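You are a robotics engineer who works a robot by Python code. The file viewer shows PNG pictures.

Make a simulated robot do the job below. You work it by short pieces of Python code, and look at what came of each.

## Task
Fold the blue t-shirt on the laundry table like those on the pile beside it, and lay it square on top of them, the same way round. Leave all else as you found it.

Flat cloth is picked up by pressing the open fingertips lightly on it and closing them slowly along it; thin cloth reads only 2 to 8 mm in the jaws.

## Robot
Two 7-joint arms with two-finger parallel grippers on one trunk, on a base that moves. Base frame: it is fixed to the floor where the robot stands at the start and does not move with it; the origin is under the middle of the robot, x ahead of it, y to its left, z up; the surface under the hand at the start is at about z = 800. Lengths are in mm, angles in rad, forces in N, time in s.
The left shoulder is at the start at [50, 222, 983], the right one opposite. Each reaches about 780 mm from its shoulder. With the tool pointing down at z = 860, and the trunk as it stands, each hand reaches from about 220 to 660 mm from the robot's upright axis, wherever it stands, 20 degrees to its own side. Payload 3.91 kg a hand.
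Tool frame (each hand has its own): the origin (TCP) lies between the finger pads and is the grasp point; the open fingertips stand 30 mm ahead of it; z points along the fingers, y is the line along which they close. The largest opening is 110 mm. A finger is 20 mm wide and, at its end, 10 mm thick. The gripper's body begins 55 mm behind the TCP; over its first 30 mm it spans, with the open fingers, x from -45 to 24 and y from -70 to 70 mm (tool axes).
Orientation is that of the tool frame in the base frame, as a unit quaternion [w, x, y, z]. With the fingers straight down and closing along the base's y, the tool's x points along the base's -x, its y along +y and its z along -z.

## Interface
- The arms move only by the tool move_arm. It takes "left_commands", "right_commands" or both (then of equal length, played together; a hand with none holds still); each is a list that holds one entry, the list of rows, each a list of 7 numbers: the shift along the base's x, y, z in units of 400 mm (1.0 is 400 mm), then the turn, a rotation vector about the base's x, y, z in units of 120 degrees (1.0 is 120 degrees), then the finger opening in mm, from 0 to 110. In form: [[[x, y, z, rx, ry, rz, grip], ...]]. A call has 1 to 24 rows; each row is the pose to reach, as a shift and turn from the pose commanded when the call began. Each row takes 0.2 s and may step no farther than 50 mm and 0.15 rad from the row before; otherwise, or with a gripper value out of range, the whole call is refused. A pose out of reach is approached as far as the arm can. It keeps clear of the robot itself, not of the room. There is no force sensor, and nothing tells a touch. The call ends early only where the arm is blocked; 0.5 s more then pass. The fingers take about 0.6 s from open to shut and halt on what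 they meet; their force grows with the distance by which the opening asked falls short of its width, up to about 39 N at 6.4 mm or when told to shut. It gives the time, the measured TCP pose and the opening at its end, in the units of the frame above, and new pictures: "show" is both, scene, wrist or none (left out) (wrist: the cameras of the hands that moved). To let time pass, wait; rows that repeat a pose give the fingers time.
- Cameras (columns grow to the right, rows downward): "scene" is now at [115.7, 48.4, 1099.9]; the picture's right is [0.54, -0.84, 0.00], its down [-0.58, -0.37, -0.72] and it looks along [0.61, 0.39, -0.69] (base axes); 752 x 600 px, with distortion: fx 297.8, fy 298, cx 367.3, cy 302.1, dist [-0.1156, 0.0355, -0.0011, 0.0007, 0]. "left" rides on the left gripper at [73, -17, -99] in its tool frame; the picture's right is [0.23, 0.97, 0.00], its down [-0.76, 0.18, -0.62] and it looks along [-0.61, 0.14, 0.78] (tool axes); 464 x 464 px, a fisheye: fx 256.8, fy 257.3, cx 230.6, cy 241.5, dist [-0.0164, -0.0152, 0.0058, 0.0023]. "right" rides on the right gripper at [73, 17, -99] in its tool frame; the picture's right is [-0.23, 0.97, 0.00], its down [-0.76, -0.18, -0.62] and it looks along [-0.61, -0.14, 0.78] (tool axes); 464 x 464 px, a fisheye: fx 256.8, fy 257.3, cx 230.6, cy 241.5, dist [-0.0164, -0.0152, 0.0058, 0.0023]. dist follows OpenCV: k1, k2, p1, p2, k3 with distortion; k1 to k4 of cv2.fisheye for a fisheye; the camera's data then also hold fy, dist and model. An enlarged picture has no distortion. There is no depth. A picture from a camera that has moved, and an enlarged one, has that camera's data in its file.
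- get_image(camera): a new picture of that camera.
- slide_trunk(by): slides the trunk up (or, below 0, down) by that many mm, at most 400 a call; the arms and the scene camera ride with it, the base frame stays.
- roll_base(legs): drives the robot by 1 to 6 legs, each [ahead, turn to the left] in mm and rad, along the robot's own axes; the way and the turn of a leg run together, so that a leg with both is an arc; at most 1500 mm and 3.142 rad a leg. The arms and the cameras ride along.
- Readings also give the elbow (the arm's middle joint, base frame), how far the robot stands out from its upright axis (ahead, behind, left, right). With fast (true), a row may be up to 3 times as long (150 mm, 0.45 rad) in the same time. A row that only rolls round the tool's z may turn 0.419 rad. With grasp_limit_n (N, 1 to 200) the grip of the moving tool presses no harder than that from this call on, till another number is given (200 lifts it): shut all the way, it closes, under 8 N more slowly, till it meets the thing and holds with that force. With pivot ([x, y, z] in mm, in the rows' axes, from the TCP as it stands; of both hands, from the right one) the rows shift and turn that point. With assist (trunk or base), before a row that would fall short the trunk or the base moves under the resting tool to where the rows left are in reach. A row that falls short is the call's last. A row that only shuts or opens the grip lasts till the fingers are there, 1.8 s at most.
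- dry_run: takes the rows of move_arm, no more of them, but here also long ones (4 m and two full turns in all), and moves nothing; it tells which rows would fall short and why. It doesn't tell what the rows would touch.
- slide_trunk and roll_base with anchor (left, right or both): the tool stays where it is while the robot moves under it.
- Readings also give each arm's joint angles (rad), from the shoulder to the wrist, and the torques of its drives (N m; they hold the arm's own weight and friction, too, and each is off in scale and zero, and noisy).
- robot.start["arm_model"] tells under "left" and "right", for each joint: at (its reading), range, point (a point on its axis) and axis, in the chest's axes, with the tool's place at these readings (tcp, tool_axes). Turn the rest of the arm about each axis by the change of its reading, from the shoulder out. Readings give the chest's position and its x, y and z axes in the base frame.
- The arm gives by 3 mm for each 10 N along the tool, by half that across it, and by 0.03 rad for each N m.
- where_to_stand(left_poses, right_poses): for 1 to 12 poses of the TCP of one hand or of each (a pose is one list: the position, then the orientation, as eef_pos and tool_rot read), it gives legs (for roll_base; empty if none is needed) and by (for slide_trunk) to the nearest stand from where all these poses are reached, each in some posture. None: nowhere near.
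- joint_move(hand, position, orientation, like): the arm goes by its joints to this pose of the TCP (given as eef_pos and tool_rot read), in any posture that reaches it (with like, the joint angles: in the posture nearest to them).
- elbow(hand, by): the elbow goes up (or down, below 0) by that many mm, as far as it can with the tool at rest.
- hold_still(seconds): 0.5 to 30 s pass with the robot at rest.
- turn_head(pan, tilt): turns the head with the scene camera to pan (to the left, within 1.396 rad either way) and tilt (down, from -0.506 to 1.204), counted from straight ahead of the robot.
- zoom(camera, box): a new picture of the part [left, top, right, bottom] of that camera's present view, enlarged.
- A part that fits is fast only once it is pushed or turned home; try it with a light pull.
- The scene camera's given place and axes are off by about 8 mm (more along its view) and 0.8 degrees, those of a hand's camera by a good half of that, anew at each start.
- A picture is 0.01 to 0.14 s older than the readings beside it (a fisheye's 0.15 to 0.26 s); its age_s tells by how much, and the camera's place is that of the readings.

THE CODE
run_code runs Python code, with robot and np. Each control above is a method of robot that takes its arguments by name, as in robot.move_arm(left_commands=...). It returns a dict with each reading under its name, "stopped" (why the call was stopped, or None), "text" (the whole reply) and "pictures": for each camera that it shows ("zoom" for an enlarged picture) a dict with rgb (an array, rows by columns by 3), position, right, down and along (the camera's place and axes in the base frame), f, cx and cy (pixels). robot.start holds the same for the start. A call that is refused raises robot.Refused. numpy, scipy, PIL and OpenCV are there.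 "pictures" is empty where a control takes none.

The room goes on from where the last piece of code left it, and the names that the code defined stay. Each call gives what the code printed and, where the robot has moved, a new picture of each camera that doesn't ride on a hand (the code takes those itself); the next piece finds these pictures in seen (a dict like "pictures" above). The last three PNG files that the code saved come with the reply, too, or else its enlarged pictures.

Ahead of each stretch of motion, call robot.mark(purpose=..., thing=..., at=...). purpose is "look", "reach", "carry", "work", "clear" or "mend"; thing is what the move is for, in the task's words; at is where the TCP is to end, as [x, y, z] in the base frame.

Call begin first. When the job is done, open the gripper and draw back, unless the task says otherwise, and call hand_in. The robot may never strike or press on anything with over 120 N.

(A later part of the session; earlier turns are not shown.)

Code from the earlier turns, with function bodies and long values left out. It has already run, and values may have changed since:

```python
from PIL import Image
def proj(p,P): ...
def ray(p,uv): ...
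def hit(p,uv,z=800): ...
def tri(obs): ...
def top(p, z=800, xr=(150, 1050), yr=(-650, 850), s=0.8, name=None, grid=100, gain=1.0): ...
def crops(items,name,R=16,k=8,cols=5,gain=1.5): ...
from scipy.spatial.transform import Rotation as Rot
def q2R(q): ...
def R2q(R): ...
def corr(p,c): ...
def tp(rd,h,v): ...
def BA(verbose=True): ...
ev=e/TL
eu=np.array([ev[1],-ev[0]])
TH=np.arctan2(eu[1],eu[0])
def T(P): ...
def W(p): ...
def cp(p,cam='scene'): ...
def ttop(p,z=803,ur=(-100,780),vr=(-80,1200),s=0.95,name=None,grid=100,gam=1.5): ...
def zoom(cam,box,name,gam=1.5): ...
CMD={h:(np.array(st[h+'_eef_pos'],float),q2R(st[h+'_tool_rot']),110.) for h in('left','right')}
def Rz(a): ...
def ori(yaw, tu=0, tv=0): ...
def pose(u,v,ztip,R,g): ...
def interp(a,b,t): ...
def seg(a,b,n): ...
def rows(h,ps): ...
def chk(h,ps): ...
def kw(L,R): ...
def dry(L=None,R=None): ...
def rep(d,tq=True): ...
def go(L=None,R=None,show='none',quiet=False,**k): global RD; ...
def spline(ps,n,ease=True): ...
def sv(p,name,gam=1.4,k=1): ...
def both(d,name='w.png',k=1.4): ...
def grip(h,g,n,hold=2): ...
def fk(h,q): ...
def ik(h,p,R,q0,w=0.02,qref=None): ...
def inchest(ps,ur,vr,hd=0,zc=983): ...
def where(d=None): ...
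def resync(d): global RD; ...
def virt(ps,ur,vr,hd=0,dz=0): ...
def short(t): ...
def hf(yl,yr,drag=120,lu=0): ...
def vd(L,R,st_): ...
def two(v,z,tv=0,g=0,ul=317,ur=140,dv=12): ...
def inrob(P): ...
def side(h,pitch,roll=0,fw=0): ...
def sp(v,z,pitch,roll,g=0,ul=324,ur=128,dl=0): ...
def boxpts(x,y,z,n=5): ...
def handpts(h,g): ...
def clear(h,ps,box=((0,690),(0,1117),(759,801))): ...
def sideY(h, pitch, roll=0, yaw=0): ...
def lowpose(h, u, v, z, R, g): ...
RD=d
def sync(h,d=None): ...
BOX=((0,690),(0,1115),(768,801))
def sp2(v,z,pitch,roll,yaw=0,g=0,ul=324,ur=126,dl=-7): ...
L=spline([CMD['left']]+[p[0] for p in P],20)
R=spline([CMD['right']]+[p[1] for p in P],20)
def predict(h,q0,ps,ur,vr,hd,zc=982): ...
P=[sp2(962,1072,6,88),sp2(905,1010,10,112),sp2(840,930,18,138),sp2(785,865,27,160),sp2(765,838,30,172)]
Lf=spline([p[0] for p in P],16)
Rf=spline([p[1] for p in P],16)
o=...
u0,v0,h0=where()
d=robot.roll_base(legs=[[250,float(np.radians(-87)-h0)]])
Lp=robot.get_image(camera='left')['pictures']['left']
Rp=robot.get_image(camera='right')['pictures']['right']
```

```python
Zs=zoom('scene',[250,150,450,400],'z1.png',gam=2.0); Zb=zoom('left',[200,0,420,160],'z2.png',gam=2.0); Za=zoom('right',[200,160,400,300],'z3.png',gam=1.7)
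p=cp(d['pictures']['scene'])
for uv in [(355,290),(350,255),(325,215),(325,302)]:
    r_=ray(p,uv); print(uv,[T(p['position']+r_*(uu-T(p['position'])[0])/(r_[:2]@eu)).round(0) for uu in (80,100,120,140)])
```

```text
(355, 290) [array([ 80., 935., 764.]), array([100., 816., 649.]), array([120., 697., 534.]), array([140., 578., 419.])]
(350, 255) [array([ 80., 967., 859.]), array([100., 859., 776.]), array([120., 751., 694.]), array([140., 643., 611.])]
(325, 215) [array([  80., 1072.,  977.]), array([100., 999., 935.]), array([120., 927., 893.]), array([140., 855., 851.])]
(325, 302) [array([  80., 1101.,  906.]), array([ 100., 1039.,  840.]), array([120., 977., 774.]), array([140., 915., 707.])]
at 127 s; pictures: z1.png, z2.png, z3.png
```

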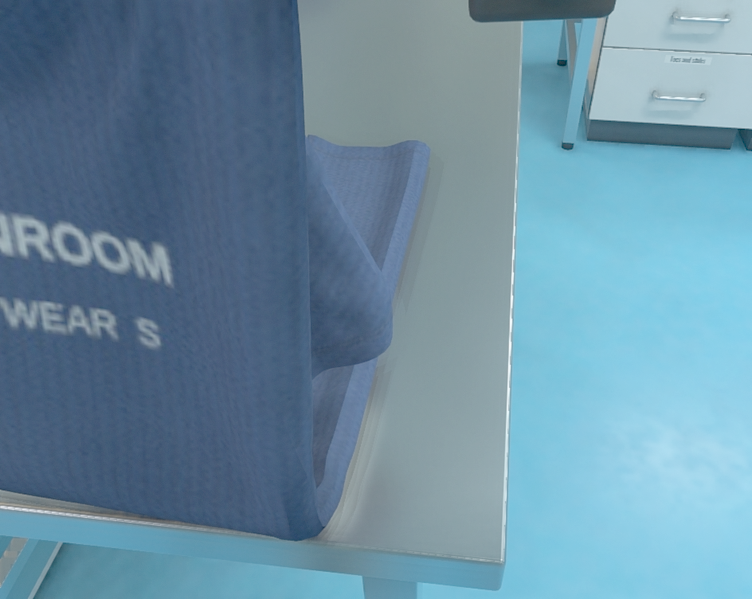

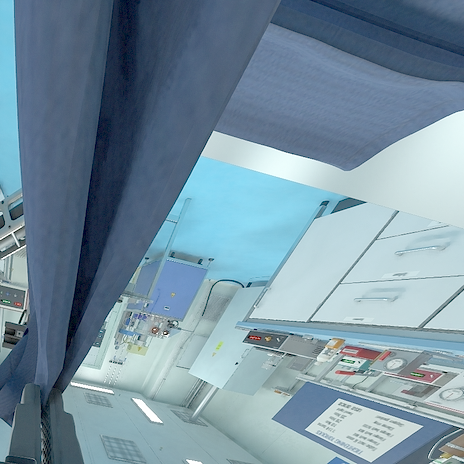

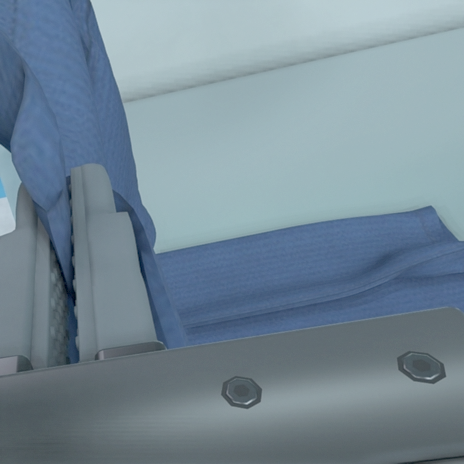

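```python
def Ru(a): return Rot.from_rotvec(np.r_[eu,0]*np.radians(a)).as_matrix()
def sp3(v,z,pitch,flip,yaw=0,g=0,ul=324,ur=126,dl=-5):
    # grips as they are when the cloth is flat and flipped, with the flip left short about the fold's axis
    return tuple(pose(u,vv,z,Ru(flip-180)@sideY(h,pitch,180,yaw),g) for h,u,vv in(('left',ul,v+dl),('right',ur,v)))
P=[sp3(1000,1072,8,100,-2),sp3(915,1040,14,118,-4)]
L=spline([CMD['left']]+[p[0] for p in P],12); R=spline([CMD['right']]+[p[1] for p in P],12)
print(chk('left',L),chk('right',R))
t=robot.dry_run(**kw(L,R))['text']; print(t)
u0,v0,h0=where()
for h,ps in(('left',L),('right',R)):
    x=predict(h,RD[h+'_joint angles'],ps,u0,v0,np.degrees(h0))[-1]; print(h,x[0].round(2),round(x[1],1),x[2].round(0),x[3].round(0))
assert 'every row' in t
d=go(L,R,show='both'); both(d)
Zs=zoom('scene',[200,120,450,400],'z1.png',gam=2.0)
```

```text
(np.float64(15.8), 0.06) (np.float64(16.4), 0.056)
every row is in reach
left [ 1.32  0.84 -0.65  1.06  2.4  -1.61 -0.59] 0.0 [ 486. 1202.  946.] [ 537.  950. 1078.]
right [ 0.96  0.04 -0.23  1.78 -1.93  1.4   0.16] 0.0 [-168. 1074.  828.] [ -87.  955. 1078.]
left tip [ 324.2  907.9 1039.3] err [ 0.6 -2.1 -0.7] g 4.0 elbow [ 480. 1192.  936.] q [1.279, 0.792, -0.524, 1.051, 2.302, -1.656, -0.553] tq [12.52, 3.19, 3.39, 3.3, 0.92, 0.51, 0.05]
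right tip [ 124.6  916.  1039.8] err [-1.6  0.7 -0.2] g 4.3 elbow [-168. 1072.  828.] q [0.963, 0.04, -0.23, 1.784, -1.925, 1.396, 0.164] tq [12.7, -0.37, 1.81, 2.01, 0.21, -0.88, 0.26]
t 129.9 stopped None chest [240.6, 920.5, 981.2] base [239.9, 921.6, -1.244]
at 132 s; pictures: scene, w.png, z1.png
```

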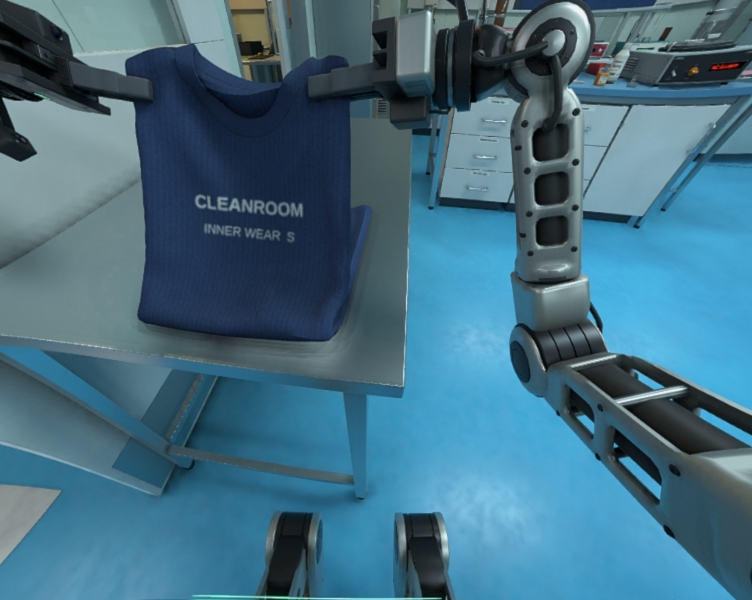

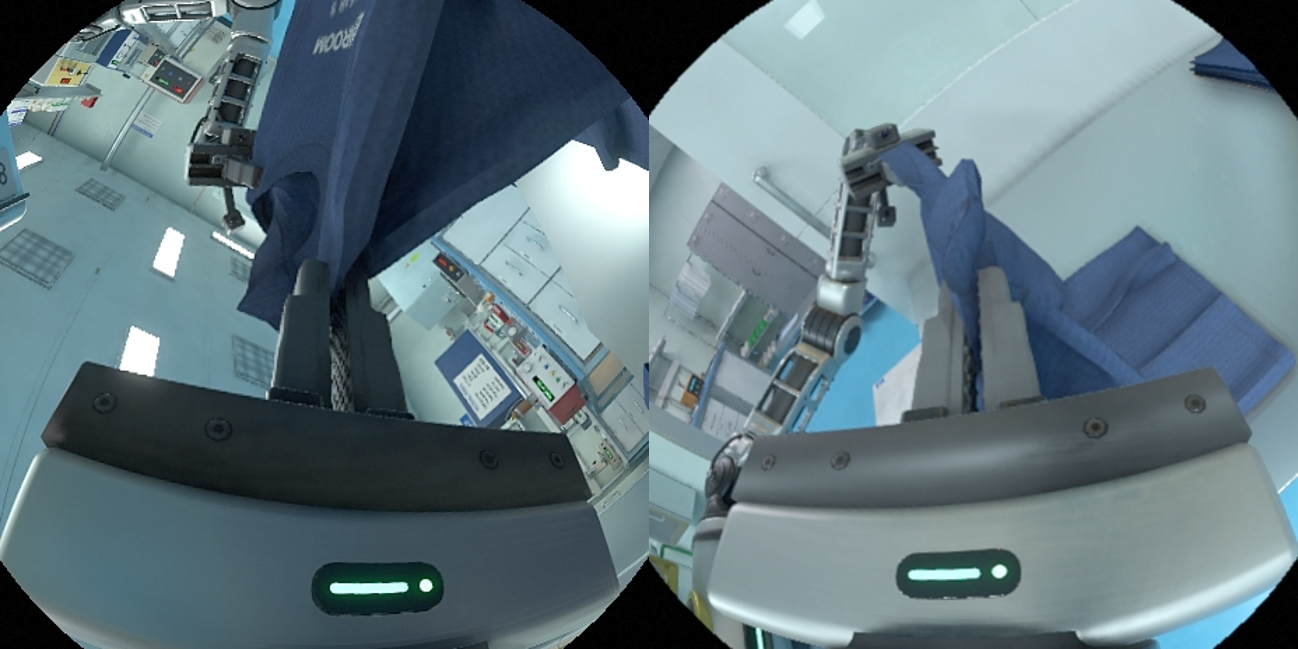

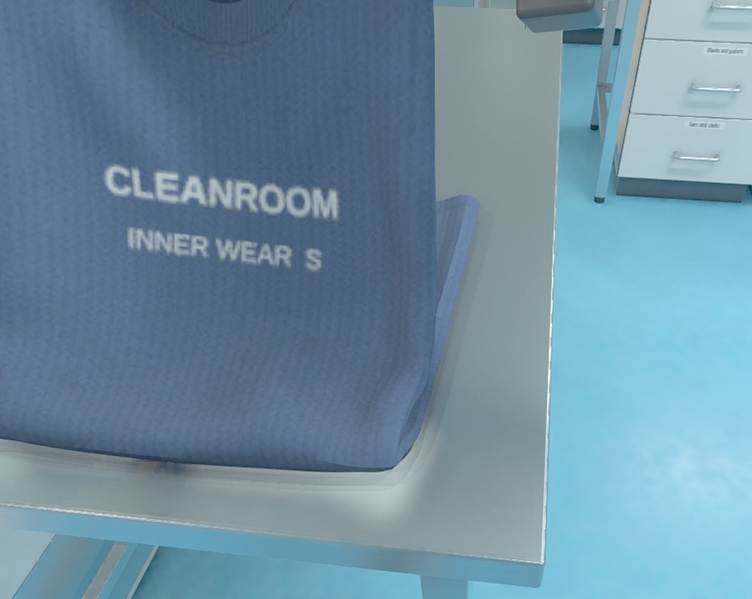

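```python
Zb=zoom('left',[250,0,464,200],'z1.png',gam=2.2); Za=zoom('right',[230,130,464,310],'z2.png',gam=1.7)
Rp=cp(d['pictures']['right'],'right'); Lp=cp(d['pictures']['left'],'left')
ttop(Rp,z=806,ur=(0,450),vr=(650,1120),s=1.6,grid=50,name='t1.png',gam=1.7);
print(T(Lp['position']),T(Rp['position']))
```

```text
[ 445.442  979.827 1006.201] [   1.588  891.197 1122.211]
at 132 s; pictures: z1.png, z2.png, t1.png
```

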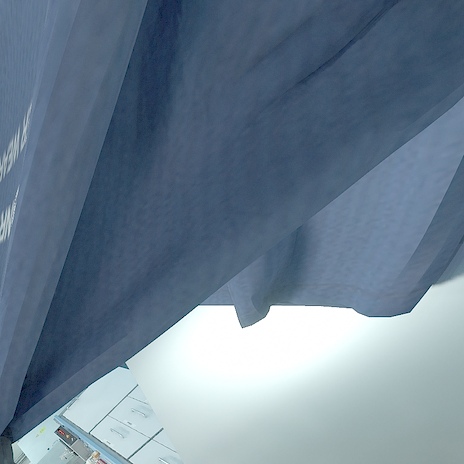

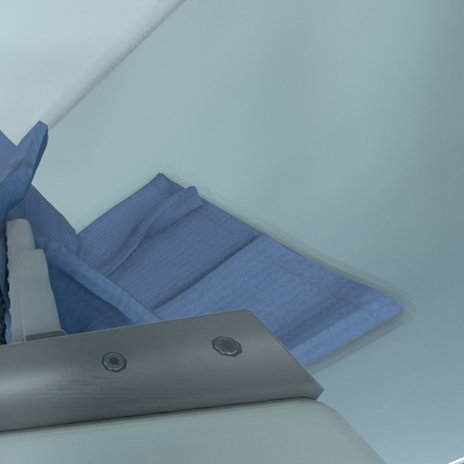

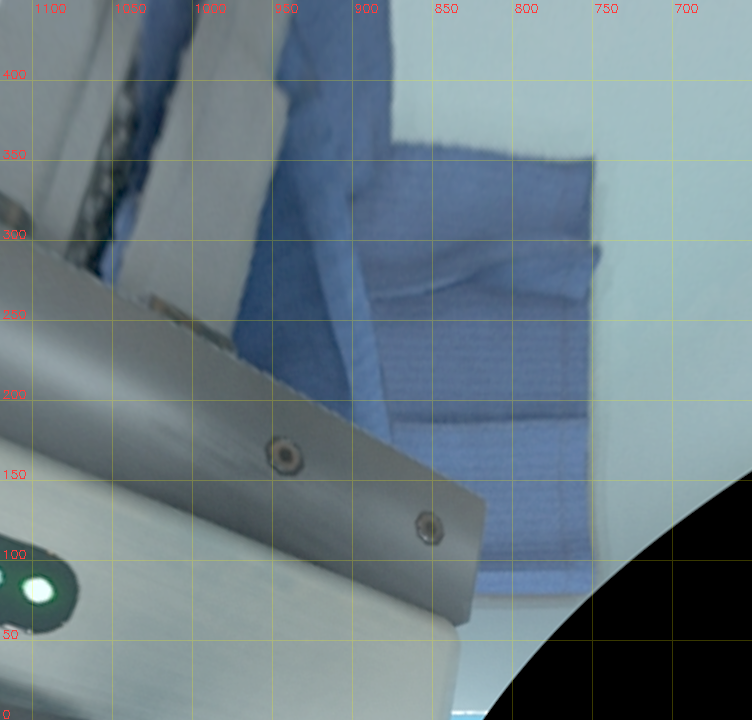

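```python
le=np.array([(370,277),(430,238),(500,190),(570,143),(630,100)])/1.4
ls=np.array([np.interp(np.linspace(0,4,200),range(5),le[:,i]) for i in(0,1)]).T
for nm,pts_ in(('far',[(990,215),(1030,250),(1062,280),(1063,303)]),('near',[(1040,305),(1080,335),(1120,365),(1140,378)])):
  for uv in pts_:
    uv=((uv[0]-649)/1.4,uv[1]/1.4)
    res=[tri([(Rp,uv),(Lp,tuple(x))]) for x in ls]; k=int(np.argmin([np.abs(r_[1]).sum() for r_ in res])); print(nm,k,T(res[k][0]).round(0),res[k][1])
sv(d['pictures']['left'],'z1.png',gam=2.2,k=2); sv(d['pictures']['right'],'z2.png',gam=1.8,k=2);
```

```text
far 114 [345. 891. 955.] [array([-0.,  0.]), array([0. , 0.1])]
far 199 [356. 882. 883.] [array([ 0.2, -0.9]), array([-0.7, -2.3])]
far 199 [329. 866. 846.] [array([ 2.2, -7.5]), array([ -6.1, -16.1])]
far 199 [319. 872. 836.] [array([  4.4, -15. ]), array([-13.9, -30.1])]
near 199 [329. 890. 852.] [array([  5.3, -18. ]), array([-20. , -39.9])]
near 199 [296. 868. 812.] [array([  6.9, -23.7]), array([-22.5, -40.8])]
near 199 [262. 844. 771.] [array([  8.4, -29.1]), array([-24.6, -40.7])]
near 199 [245. 831. 750.] [array([  8.8, -31. ]), array([-24.8, -39.8])]
at 132 s; pictures: z1.png, z2.png
```

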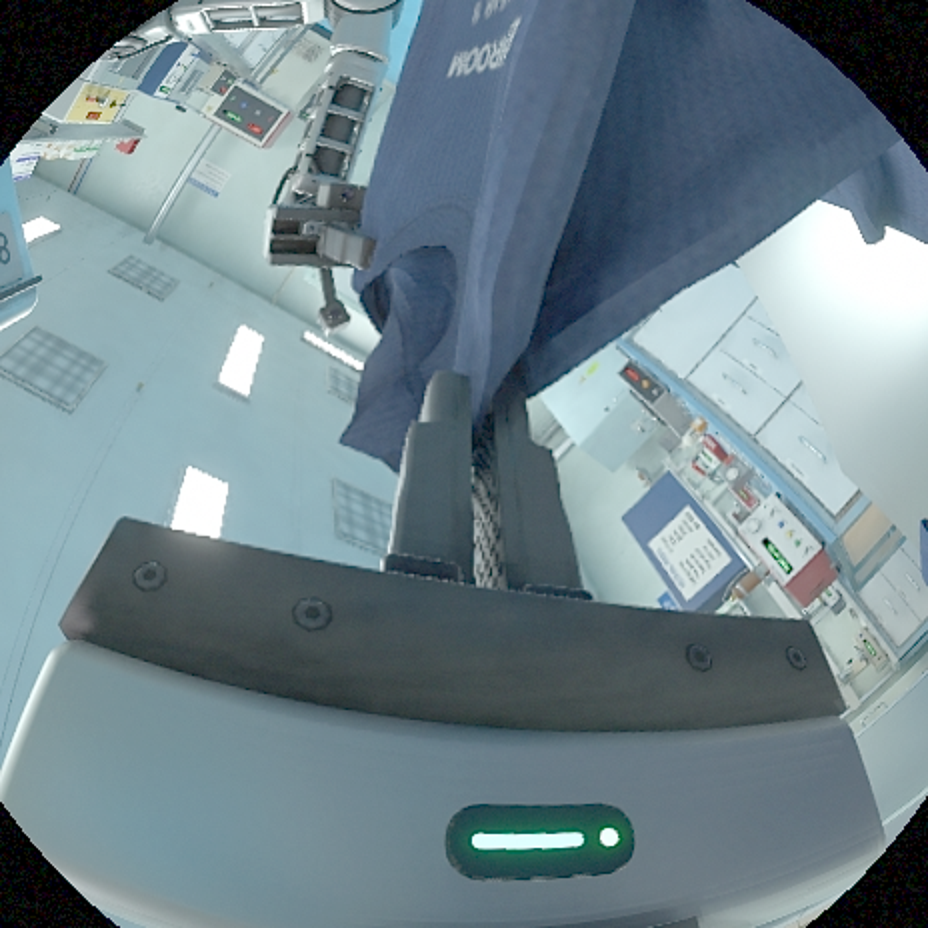

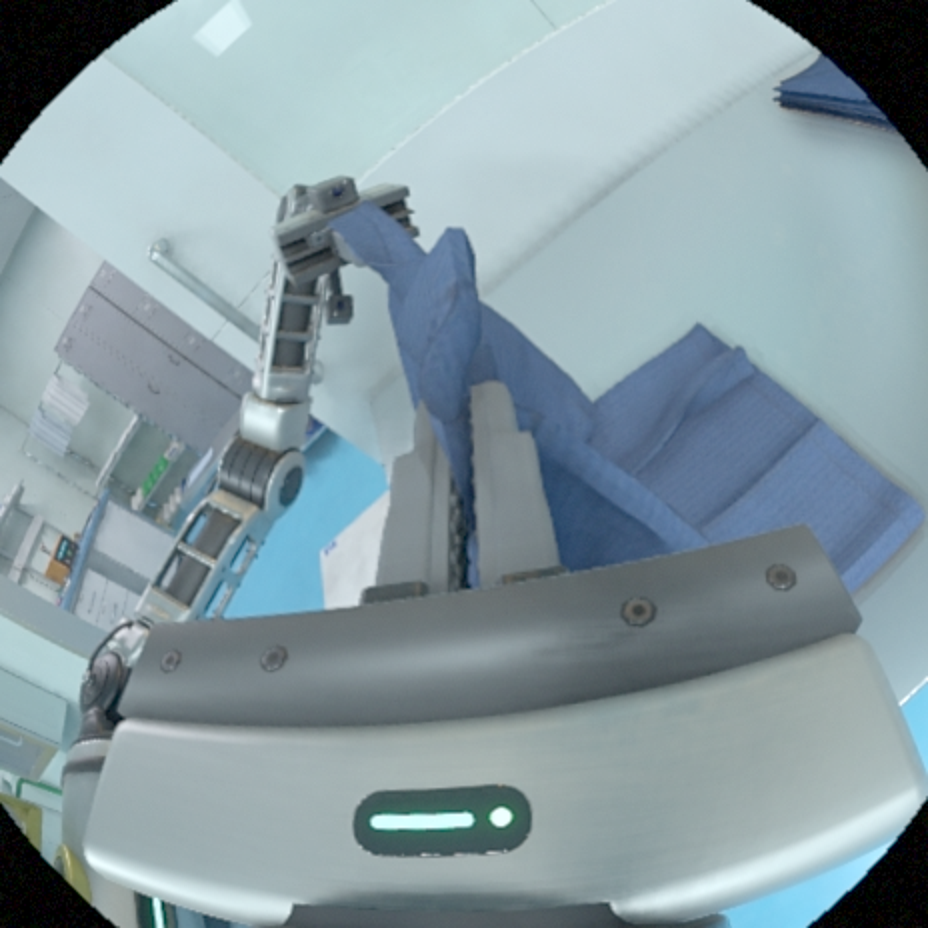

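```python
P=[sp3(895,1000,18,124,-2),sp3(868,950,23,132,0)]
L=spline([CMD['left']]+[p[0] for p in P],8); R=spline([CMD['right']]+[p[1] for p in P],8)
print(chk('left',L),chk('right',R))
t=robot.dry_run(**kw(L,R))['text']; print(t)
assert 'every row' in t
d=go(L,R,show='both'); both(d)
Zs=zoom('scene',[110,120,420,380],'z1.png',gam=2.0); sv(d['pictures']['left'],'z2.png',gam=2.2,k=2);
```

```text
(np.float64(14.8), 0.045) (np.float64(14.8), 0.045)
every row is in reach
left tip [323.5 863.3 950.6] err [-0.5  0.1  0.6] g 4.0 elbow [ 471. 1195.  916.] q [1.187, 0.775, -0.625, 1.011, 2.208, -1.515, -0.476] tq [13.43, 5.3, 4.12, 3.7, 0.98, 0.34, -0.01]
right tip [124.8 868.  949.6] err [-1.2 -0.2 -0.4] g 4.2 elbow [-172. 1098.  791.] q [0.819, 0.044, -0.264, 1.719, -2.077, 1.323, 0.269] tq [12.93, -0.94, 1.79, 2.7, 0.31, -0.79, 0.25]
t 133.9 stopped None chest [240.5, 920.5, 980.9] base [239.9, 921.6, -1.244]
at 136 s; pictures: scene, w.png, z1.png, z2.png
```

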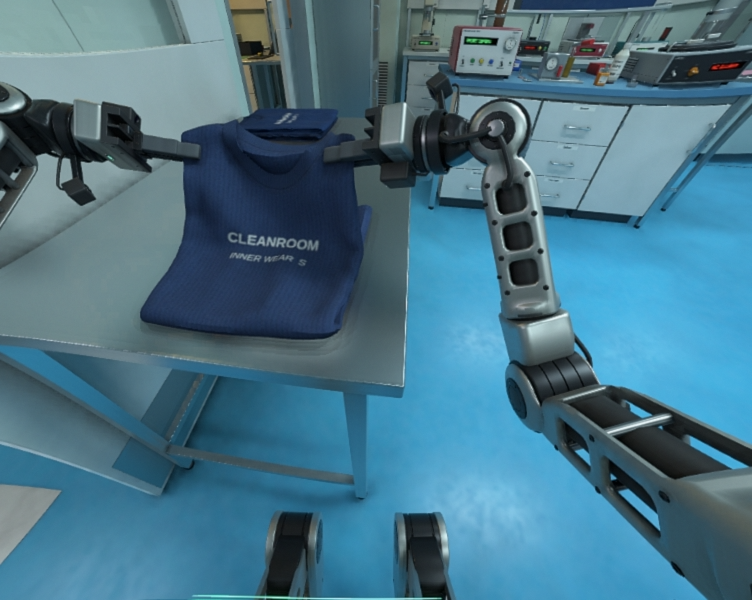

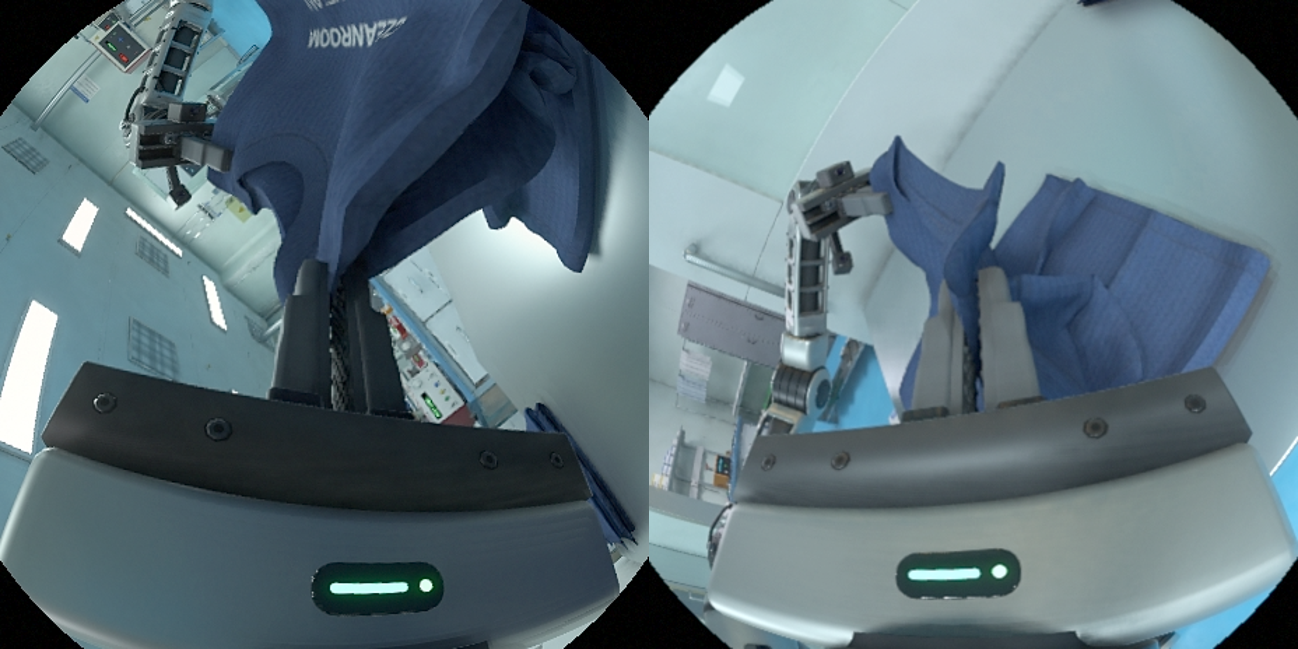

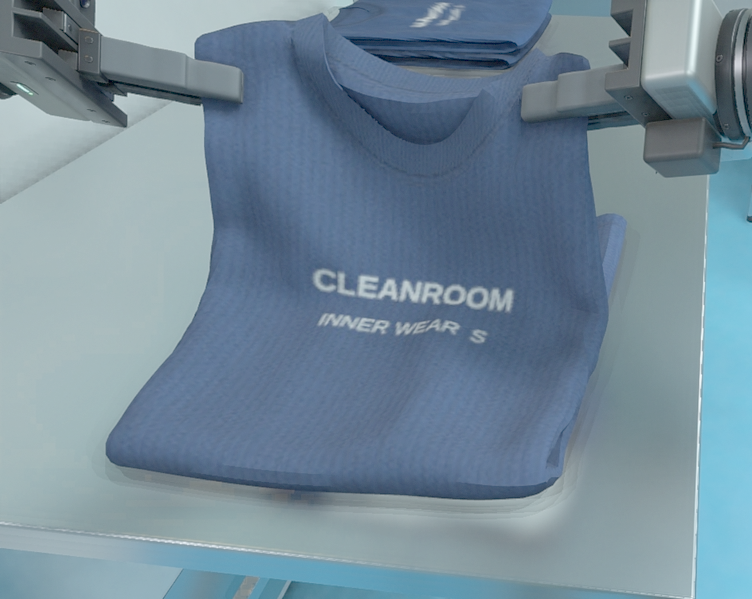

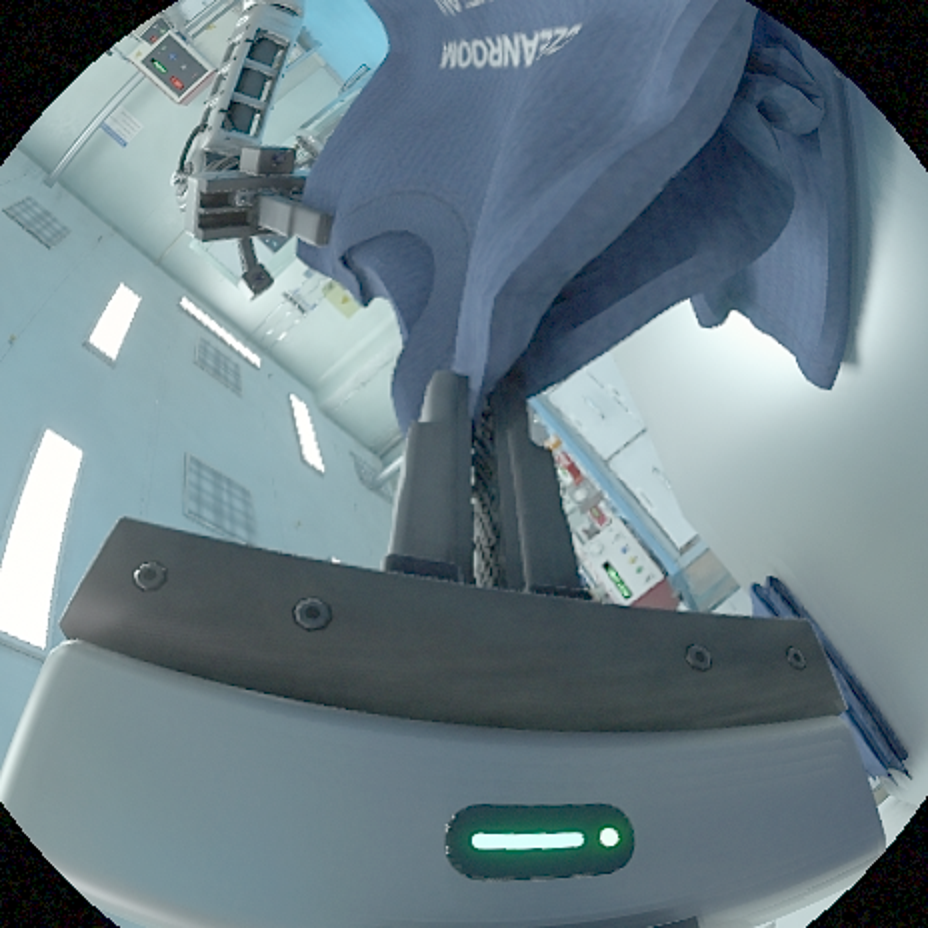

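```python
def land(v,z,pitch,fl,fr,yl,ul,ur,g=0,dl=-5):
    return pose(ul,v+dl,z,Ru(fl-180)@sideY('left',pitch,180,yl),g),pose(ur,v,z,Ru(fr-180)@sideY('right',pitch-4,180,min(yl,0)),g)
P=[land(825,900,30,142,144,3,320,121),land(790,860,36,150,156,6,317,117),land(780,840,39,154,163,8,316,116)]
L=spline([CMD['left']]+[p[0] for p in P],12); R=spline([CMD['right']]+[p[1] for p in P],12)
print(chk('left',L),chk('right',R),clear('left',L[-1],BOX),clear('right',R[-1],BOX))
t=robot.dry_run(**kw(L,R))['text']; print(t)
for h,ps in(('left',L),('right',R)):
    x=predict(h,RD[h+'_joint angles'],ps,u0,v0,np.degrees(h0))[-1]; print(h,x[0].round(2),round(x[1],1),x[2].round(0),x[3].round(0))
assert 'every row' in t and min(min(clear(h,x,BOX).values()) for h,ps in(('left',L),('right',R)) for x in ps)>10
d=go(L,R,show='both'); both(d)
Zs=zoom('scene',[110,150,420,380],'z1.png',gam=2.0)
ttop(cp(d['pictures']['scene']),z=825,name='t1.png',grid=50,vr=(650,1150),ur=(0,450),s=1.6);
```

```text
(np.float64(14.7), 0.052) (np.float64(15.2), 0.06) {'f+': 27.0, 'f-': 35.0, 'body': 21.0, 'cam': 44.0, 'wrist': 76.0} {'f+': 28.0, 'f-': 36.0, 'body': 18.0, 'cam': 86.0, 'wrist': 92.0}
every row is in reach
left [ 1.34  0.51 -0.86  0.55  1.95 -1.41 -0.3 ] 0.0 [ 414. 1136.  933.] [485. 857. 954.]
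right [ 1.03  0.01 -0.28  1.05 -2.08  1.41  0.36] 0.0 [-158. 1065.  846.] [-64. 817. 961.]
left tip [316.7 773.2 838.5] err [ 1.1 -1.6 -1.5] g 4.0 elbow [ 413. 1134.  931.] q [1.335, 0.508, -0.827, 0.538, 1.918, -1.428, -0.302] tq [15.79, 2.18, 2.78, 4.33, 0.81, 0.19, -0.01]
right tip [113.7 782.1 840.4] err [-2.7  1.6  0.4] g 4.2 elbow [-160. 1063.  845.] q [1.033, 0.014, -0.281, 1.056, -2.079, 1.414, 0.372] tq [15.43, -0.7, 1.36, 3.79, 0.58, -0.23, 0.19]
t 142.4 stopped None chest [240.5, 920.3, 980.9] base [239.9, 921.6, -1.244]
at 143 s; pictures: scene, w.png, z1.png, t1.png
```

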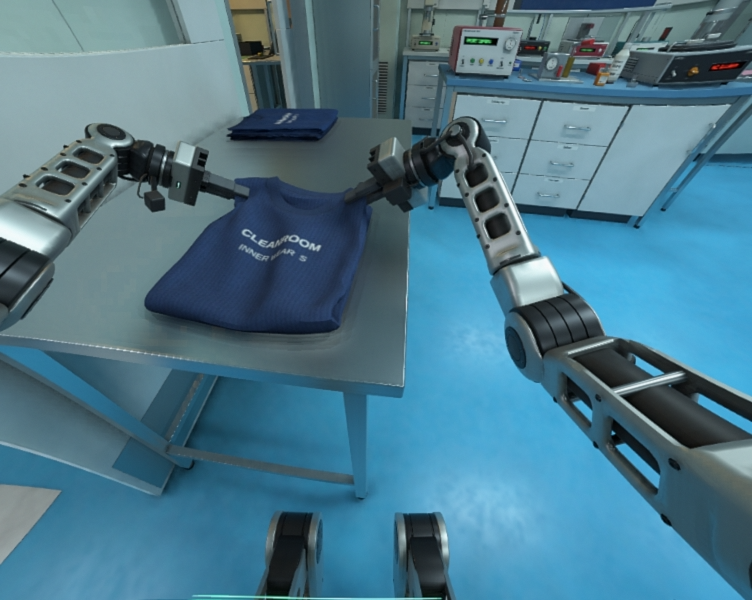

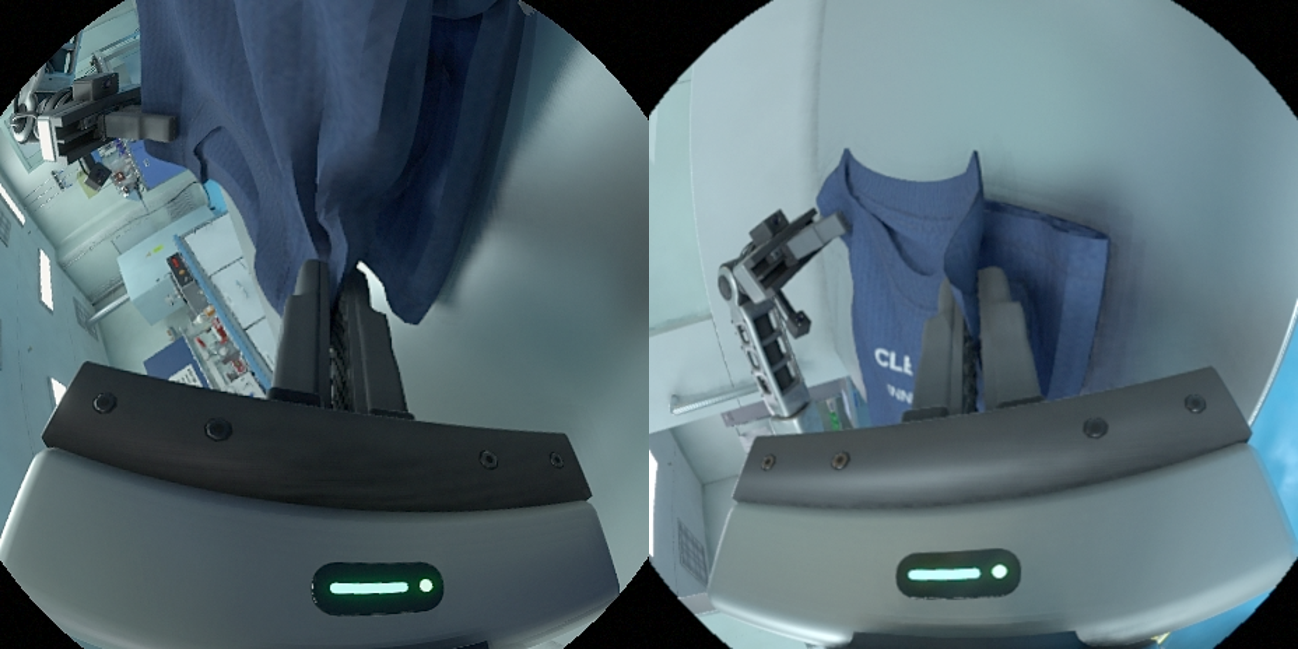

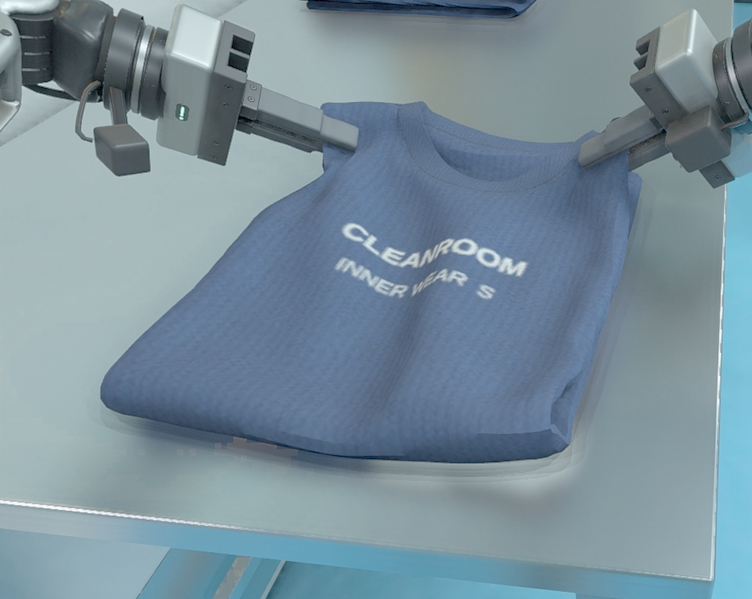

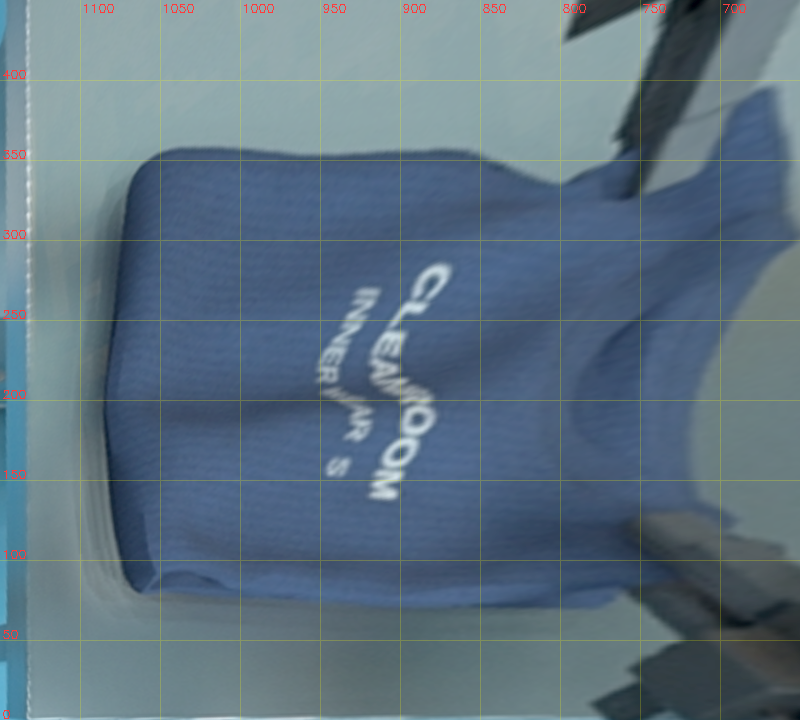

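```python
Rp=cp(d['pictures']['right'],'right'); Lp=cp(d['pictures']['left'],'left'); a=cp(Zs)
print('near hem',T(hit(Rp,((1108-649)/1.4,237/1.4),810)).round(0),'far hem',T(hit(Lp,(415/1.4,323/1.4),808)).round(0))
for n,u1,u2 in [('neck far',(424,102),((847-649)/1.4,149/1.4)),('neck near',(600,131),((975-649)/1.4,150/1.4)),('corner far',(322,102),((818-649)/1.4,200/1.4)),('CLE',(343,228),((878-649)/1.4,357/1.4))]:
    X,e=tri([(a,u1),(Rp,u2)]); print(n,T(X).round(0),e)
for n,u1,u2 in [('fold near',(565,450),None),('fold far',(105,405),None)]: print(n,T(hit(a,u1,812)).round(0))
Za=zoom('right',[100,80,360,300],'z2.png',gam=1.8); Zb=zoom('left',[170,0,420,250],'z3.png',gam=2.2)
```

```text
near hem [ 75. 751. 810.] far hem [340. 744. 808.]
neck far [271. 713. 850.] [array([0.4, 1.4]), array([-1.1, -0.2])]
neck near [113. 723. 841.] [array([-1.2, -2.2]), array([3.8, 1.2])]
corner far [342. 755. 863.] [array([0.9, 2.7]), array([-1.5, -0.2])]
CLE [272. 895. 837.] [array([-0.1, -0.1]), array([ 0.1, -0. ])]
fold near [  82. 1057.  812.]
fold far [ 355. 1057.  812.]
at 143 s; pictures: z2.png, z3.png
```

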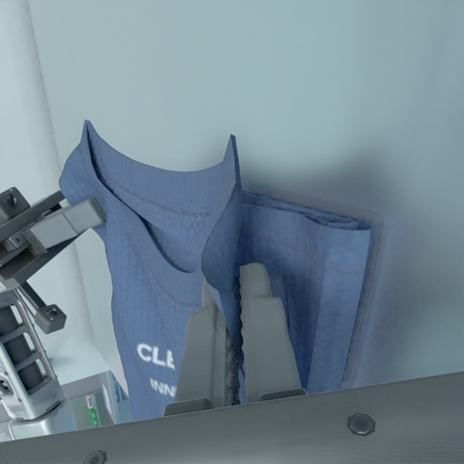

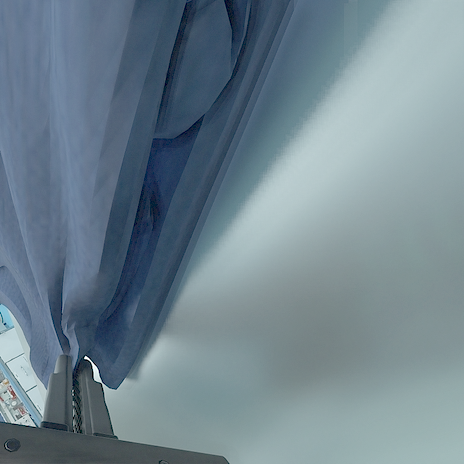

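```python
def shift(ps,du=0,dv=0,dz=0,g=None,along=0):
    p,R,g0=ps; return (p+np.r_[du*eu+dv*ev,dz]+along*R[:,2],R,g0 if g is None else float(g))
l0,r0=CMD['left'],CMD['right']
l1=shift(l0,dz=-2,g=24); r1=shift(r0,dz=-3,g=24)
l2=shift(l1,du=42,dv=14,dz=12,g=26); r2=shift(r1,du=-44,dv=4,dz=10,g=26)
l3=pose(385,860,915,Ru(-15)@sideY('left',55,180,10),10); r3=pose(40,880,905,Ru(-10)@sideY('right',35,180,25),40)
L=seg(l0,l1,3)+spline([l1,l2,l3],10); R=seg(r0,r1,3)+spline([r1,r2,r3],10)
print(chk('left',L),chk('right',R),min(min(clear(h,x,BOX).values()) for h,ps in(('left',L),('right',R)) for x in ps))
t=robot.dry_run(**kw(L,R))['text']; print(t)
for h,ps in(('left',L),('right',R)):
    x=predict(h,RD[h+'_joint angles'],ps,u0,v0,np.degrees(h0))[-1]; print(h,x[0].round(2),round(x[1],1),x[2].round(0),x[3].round(0))
assert 'every row' in t and min(min(clear(h,x,BOX).values()) for h,ps in(('left',L),('right',R)) for x in ps)>8
robot.mark(purpose='clear',thing='shoulders of the blue t-shirt',at=list(map(float,r3[0])))
d=go(L,R,show='both'); both(d)
Zs=zoom('scene',[110,150,420,380],'z1.png',gam=2.0)
ttop(cp(d['pictures']['scene']),z=820,name='t1.png',grid=50,vr=(650,1150),ur=(0,450),s=1.6);
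```

```text
(np.float64(17.3), 0.074) (np.float64(21.6), 0.089) 15.0
every row is in reach
left [ 1.46  0.82 -0.92  1.01  1.79 -1.63  0.21] 0.0 [ 481. 1192.  970.] [ 509.  928. 1083.]
right [ 0.73  0.13 -0.18  1.96 -2.29  1.63  1.16] 0.0 [-199. 1115.  774.] [-123.  977. 1016.]
left tip [385.  858.9 913.2] err [ 0.2 -1.1 -1.8] g 10.3 elbow [ 484. 1196.  971.] q [1.477, 0.836, -0.963, 1.018, 1.824, -1.607, 0.206] tq [12.75, 1.09, 4.41, 2.43, 0.68, 0.3, -0.17]
right tip [ 39.4 880.8 906.6] err [-0.7  0.7  1.6] g 39.7 elbow [-202. 1114.  775.] q [0.726, 0.131, -0.182, 1.965, -2.285, 1.628, 1.166] tq [12.53, 0.44, 2.02, 1.96, 0.3, -0.56, 0.08]
t 146.1 stopped None chest [240.5, 920.4, 981.2] base [239.9, 921.6, -1.244]
at 146 s; pictures: scene, w.png, z1.png, t1.png
```

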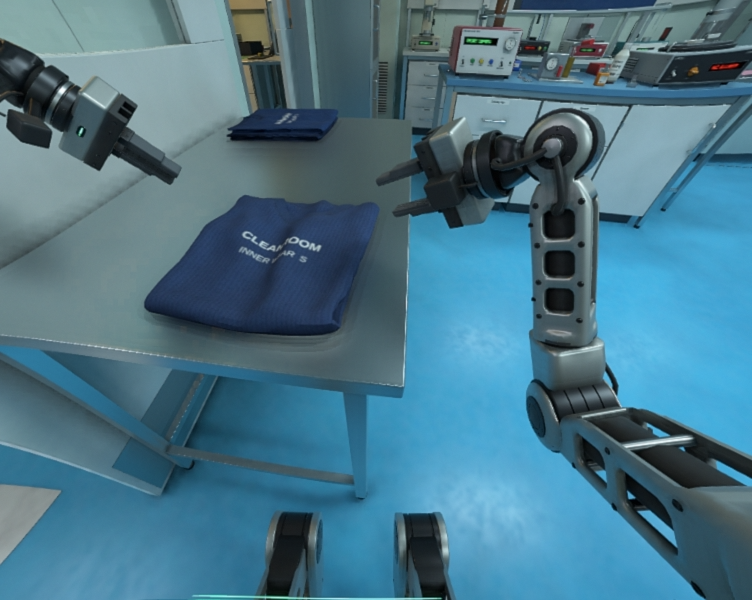

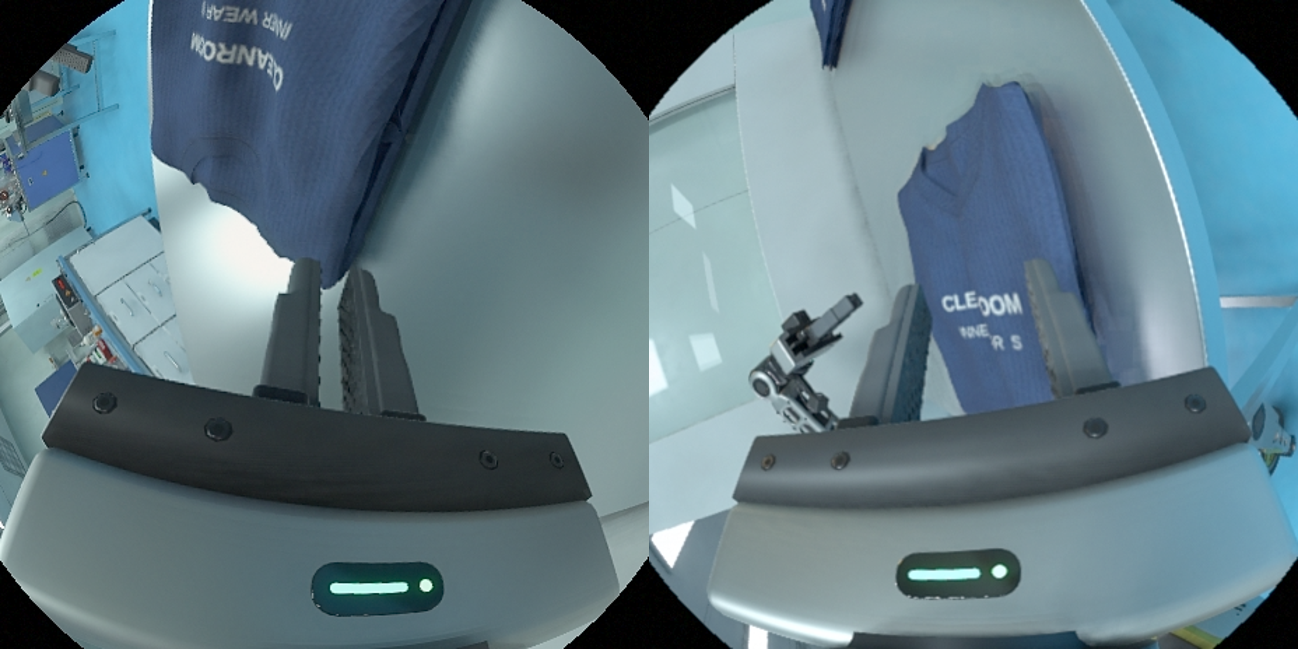

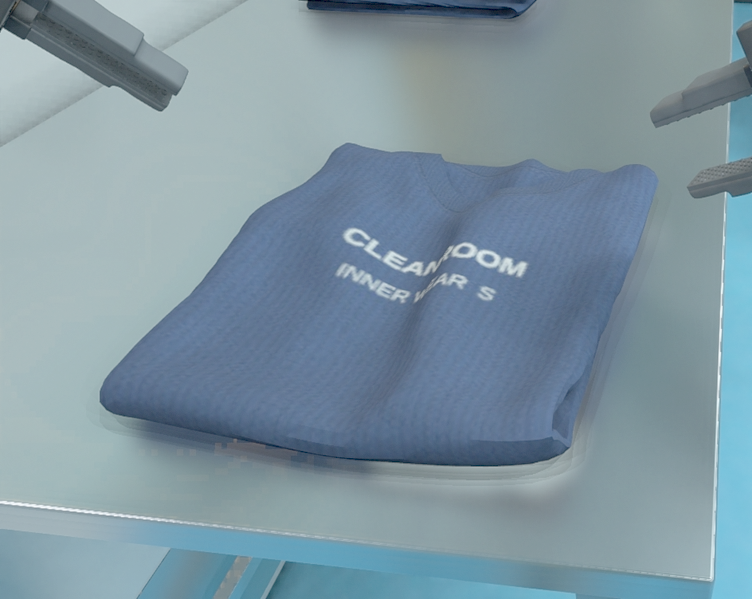

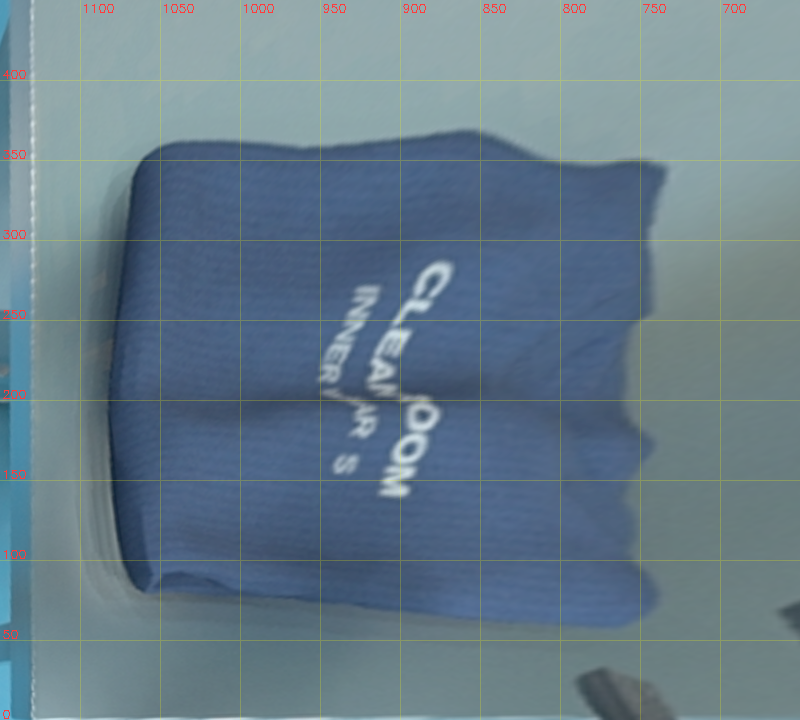

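```python
Zl=zoom('left',[90,0,340,220],'z2.png',gam=2.0); Zr=zoom('right',[150,40,370,300],'z3.png',gam=1.8)
a=cp(Zs); b=cp(Zl,'left'); c=cp(Zr,'right')
ims=[]
for zz in (820,830,840):
    ims.append(np.vstack([ttop(p_,z=zz,vr=(700,1100),ur=(30,390),s=1.05,grid=50,gam=1.9) for p_ in(a,cp(d['pictures']['left'],'left'),cp(d['pictures']['right'],'right'))]))
Image.fromarray(np.hstack(ims)).save('t1.png')
```

```text
at 146 s; pictures: z2.png, z3.png, t1.png
```

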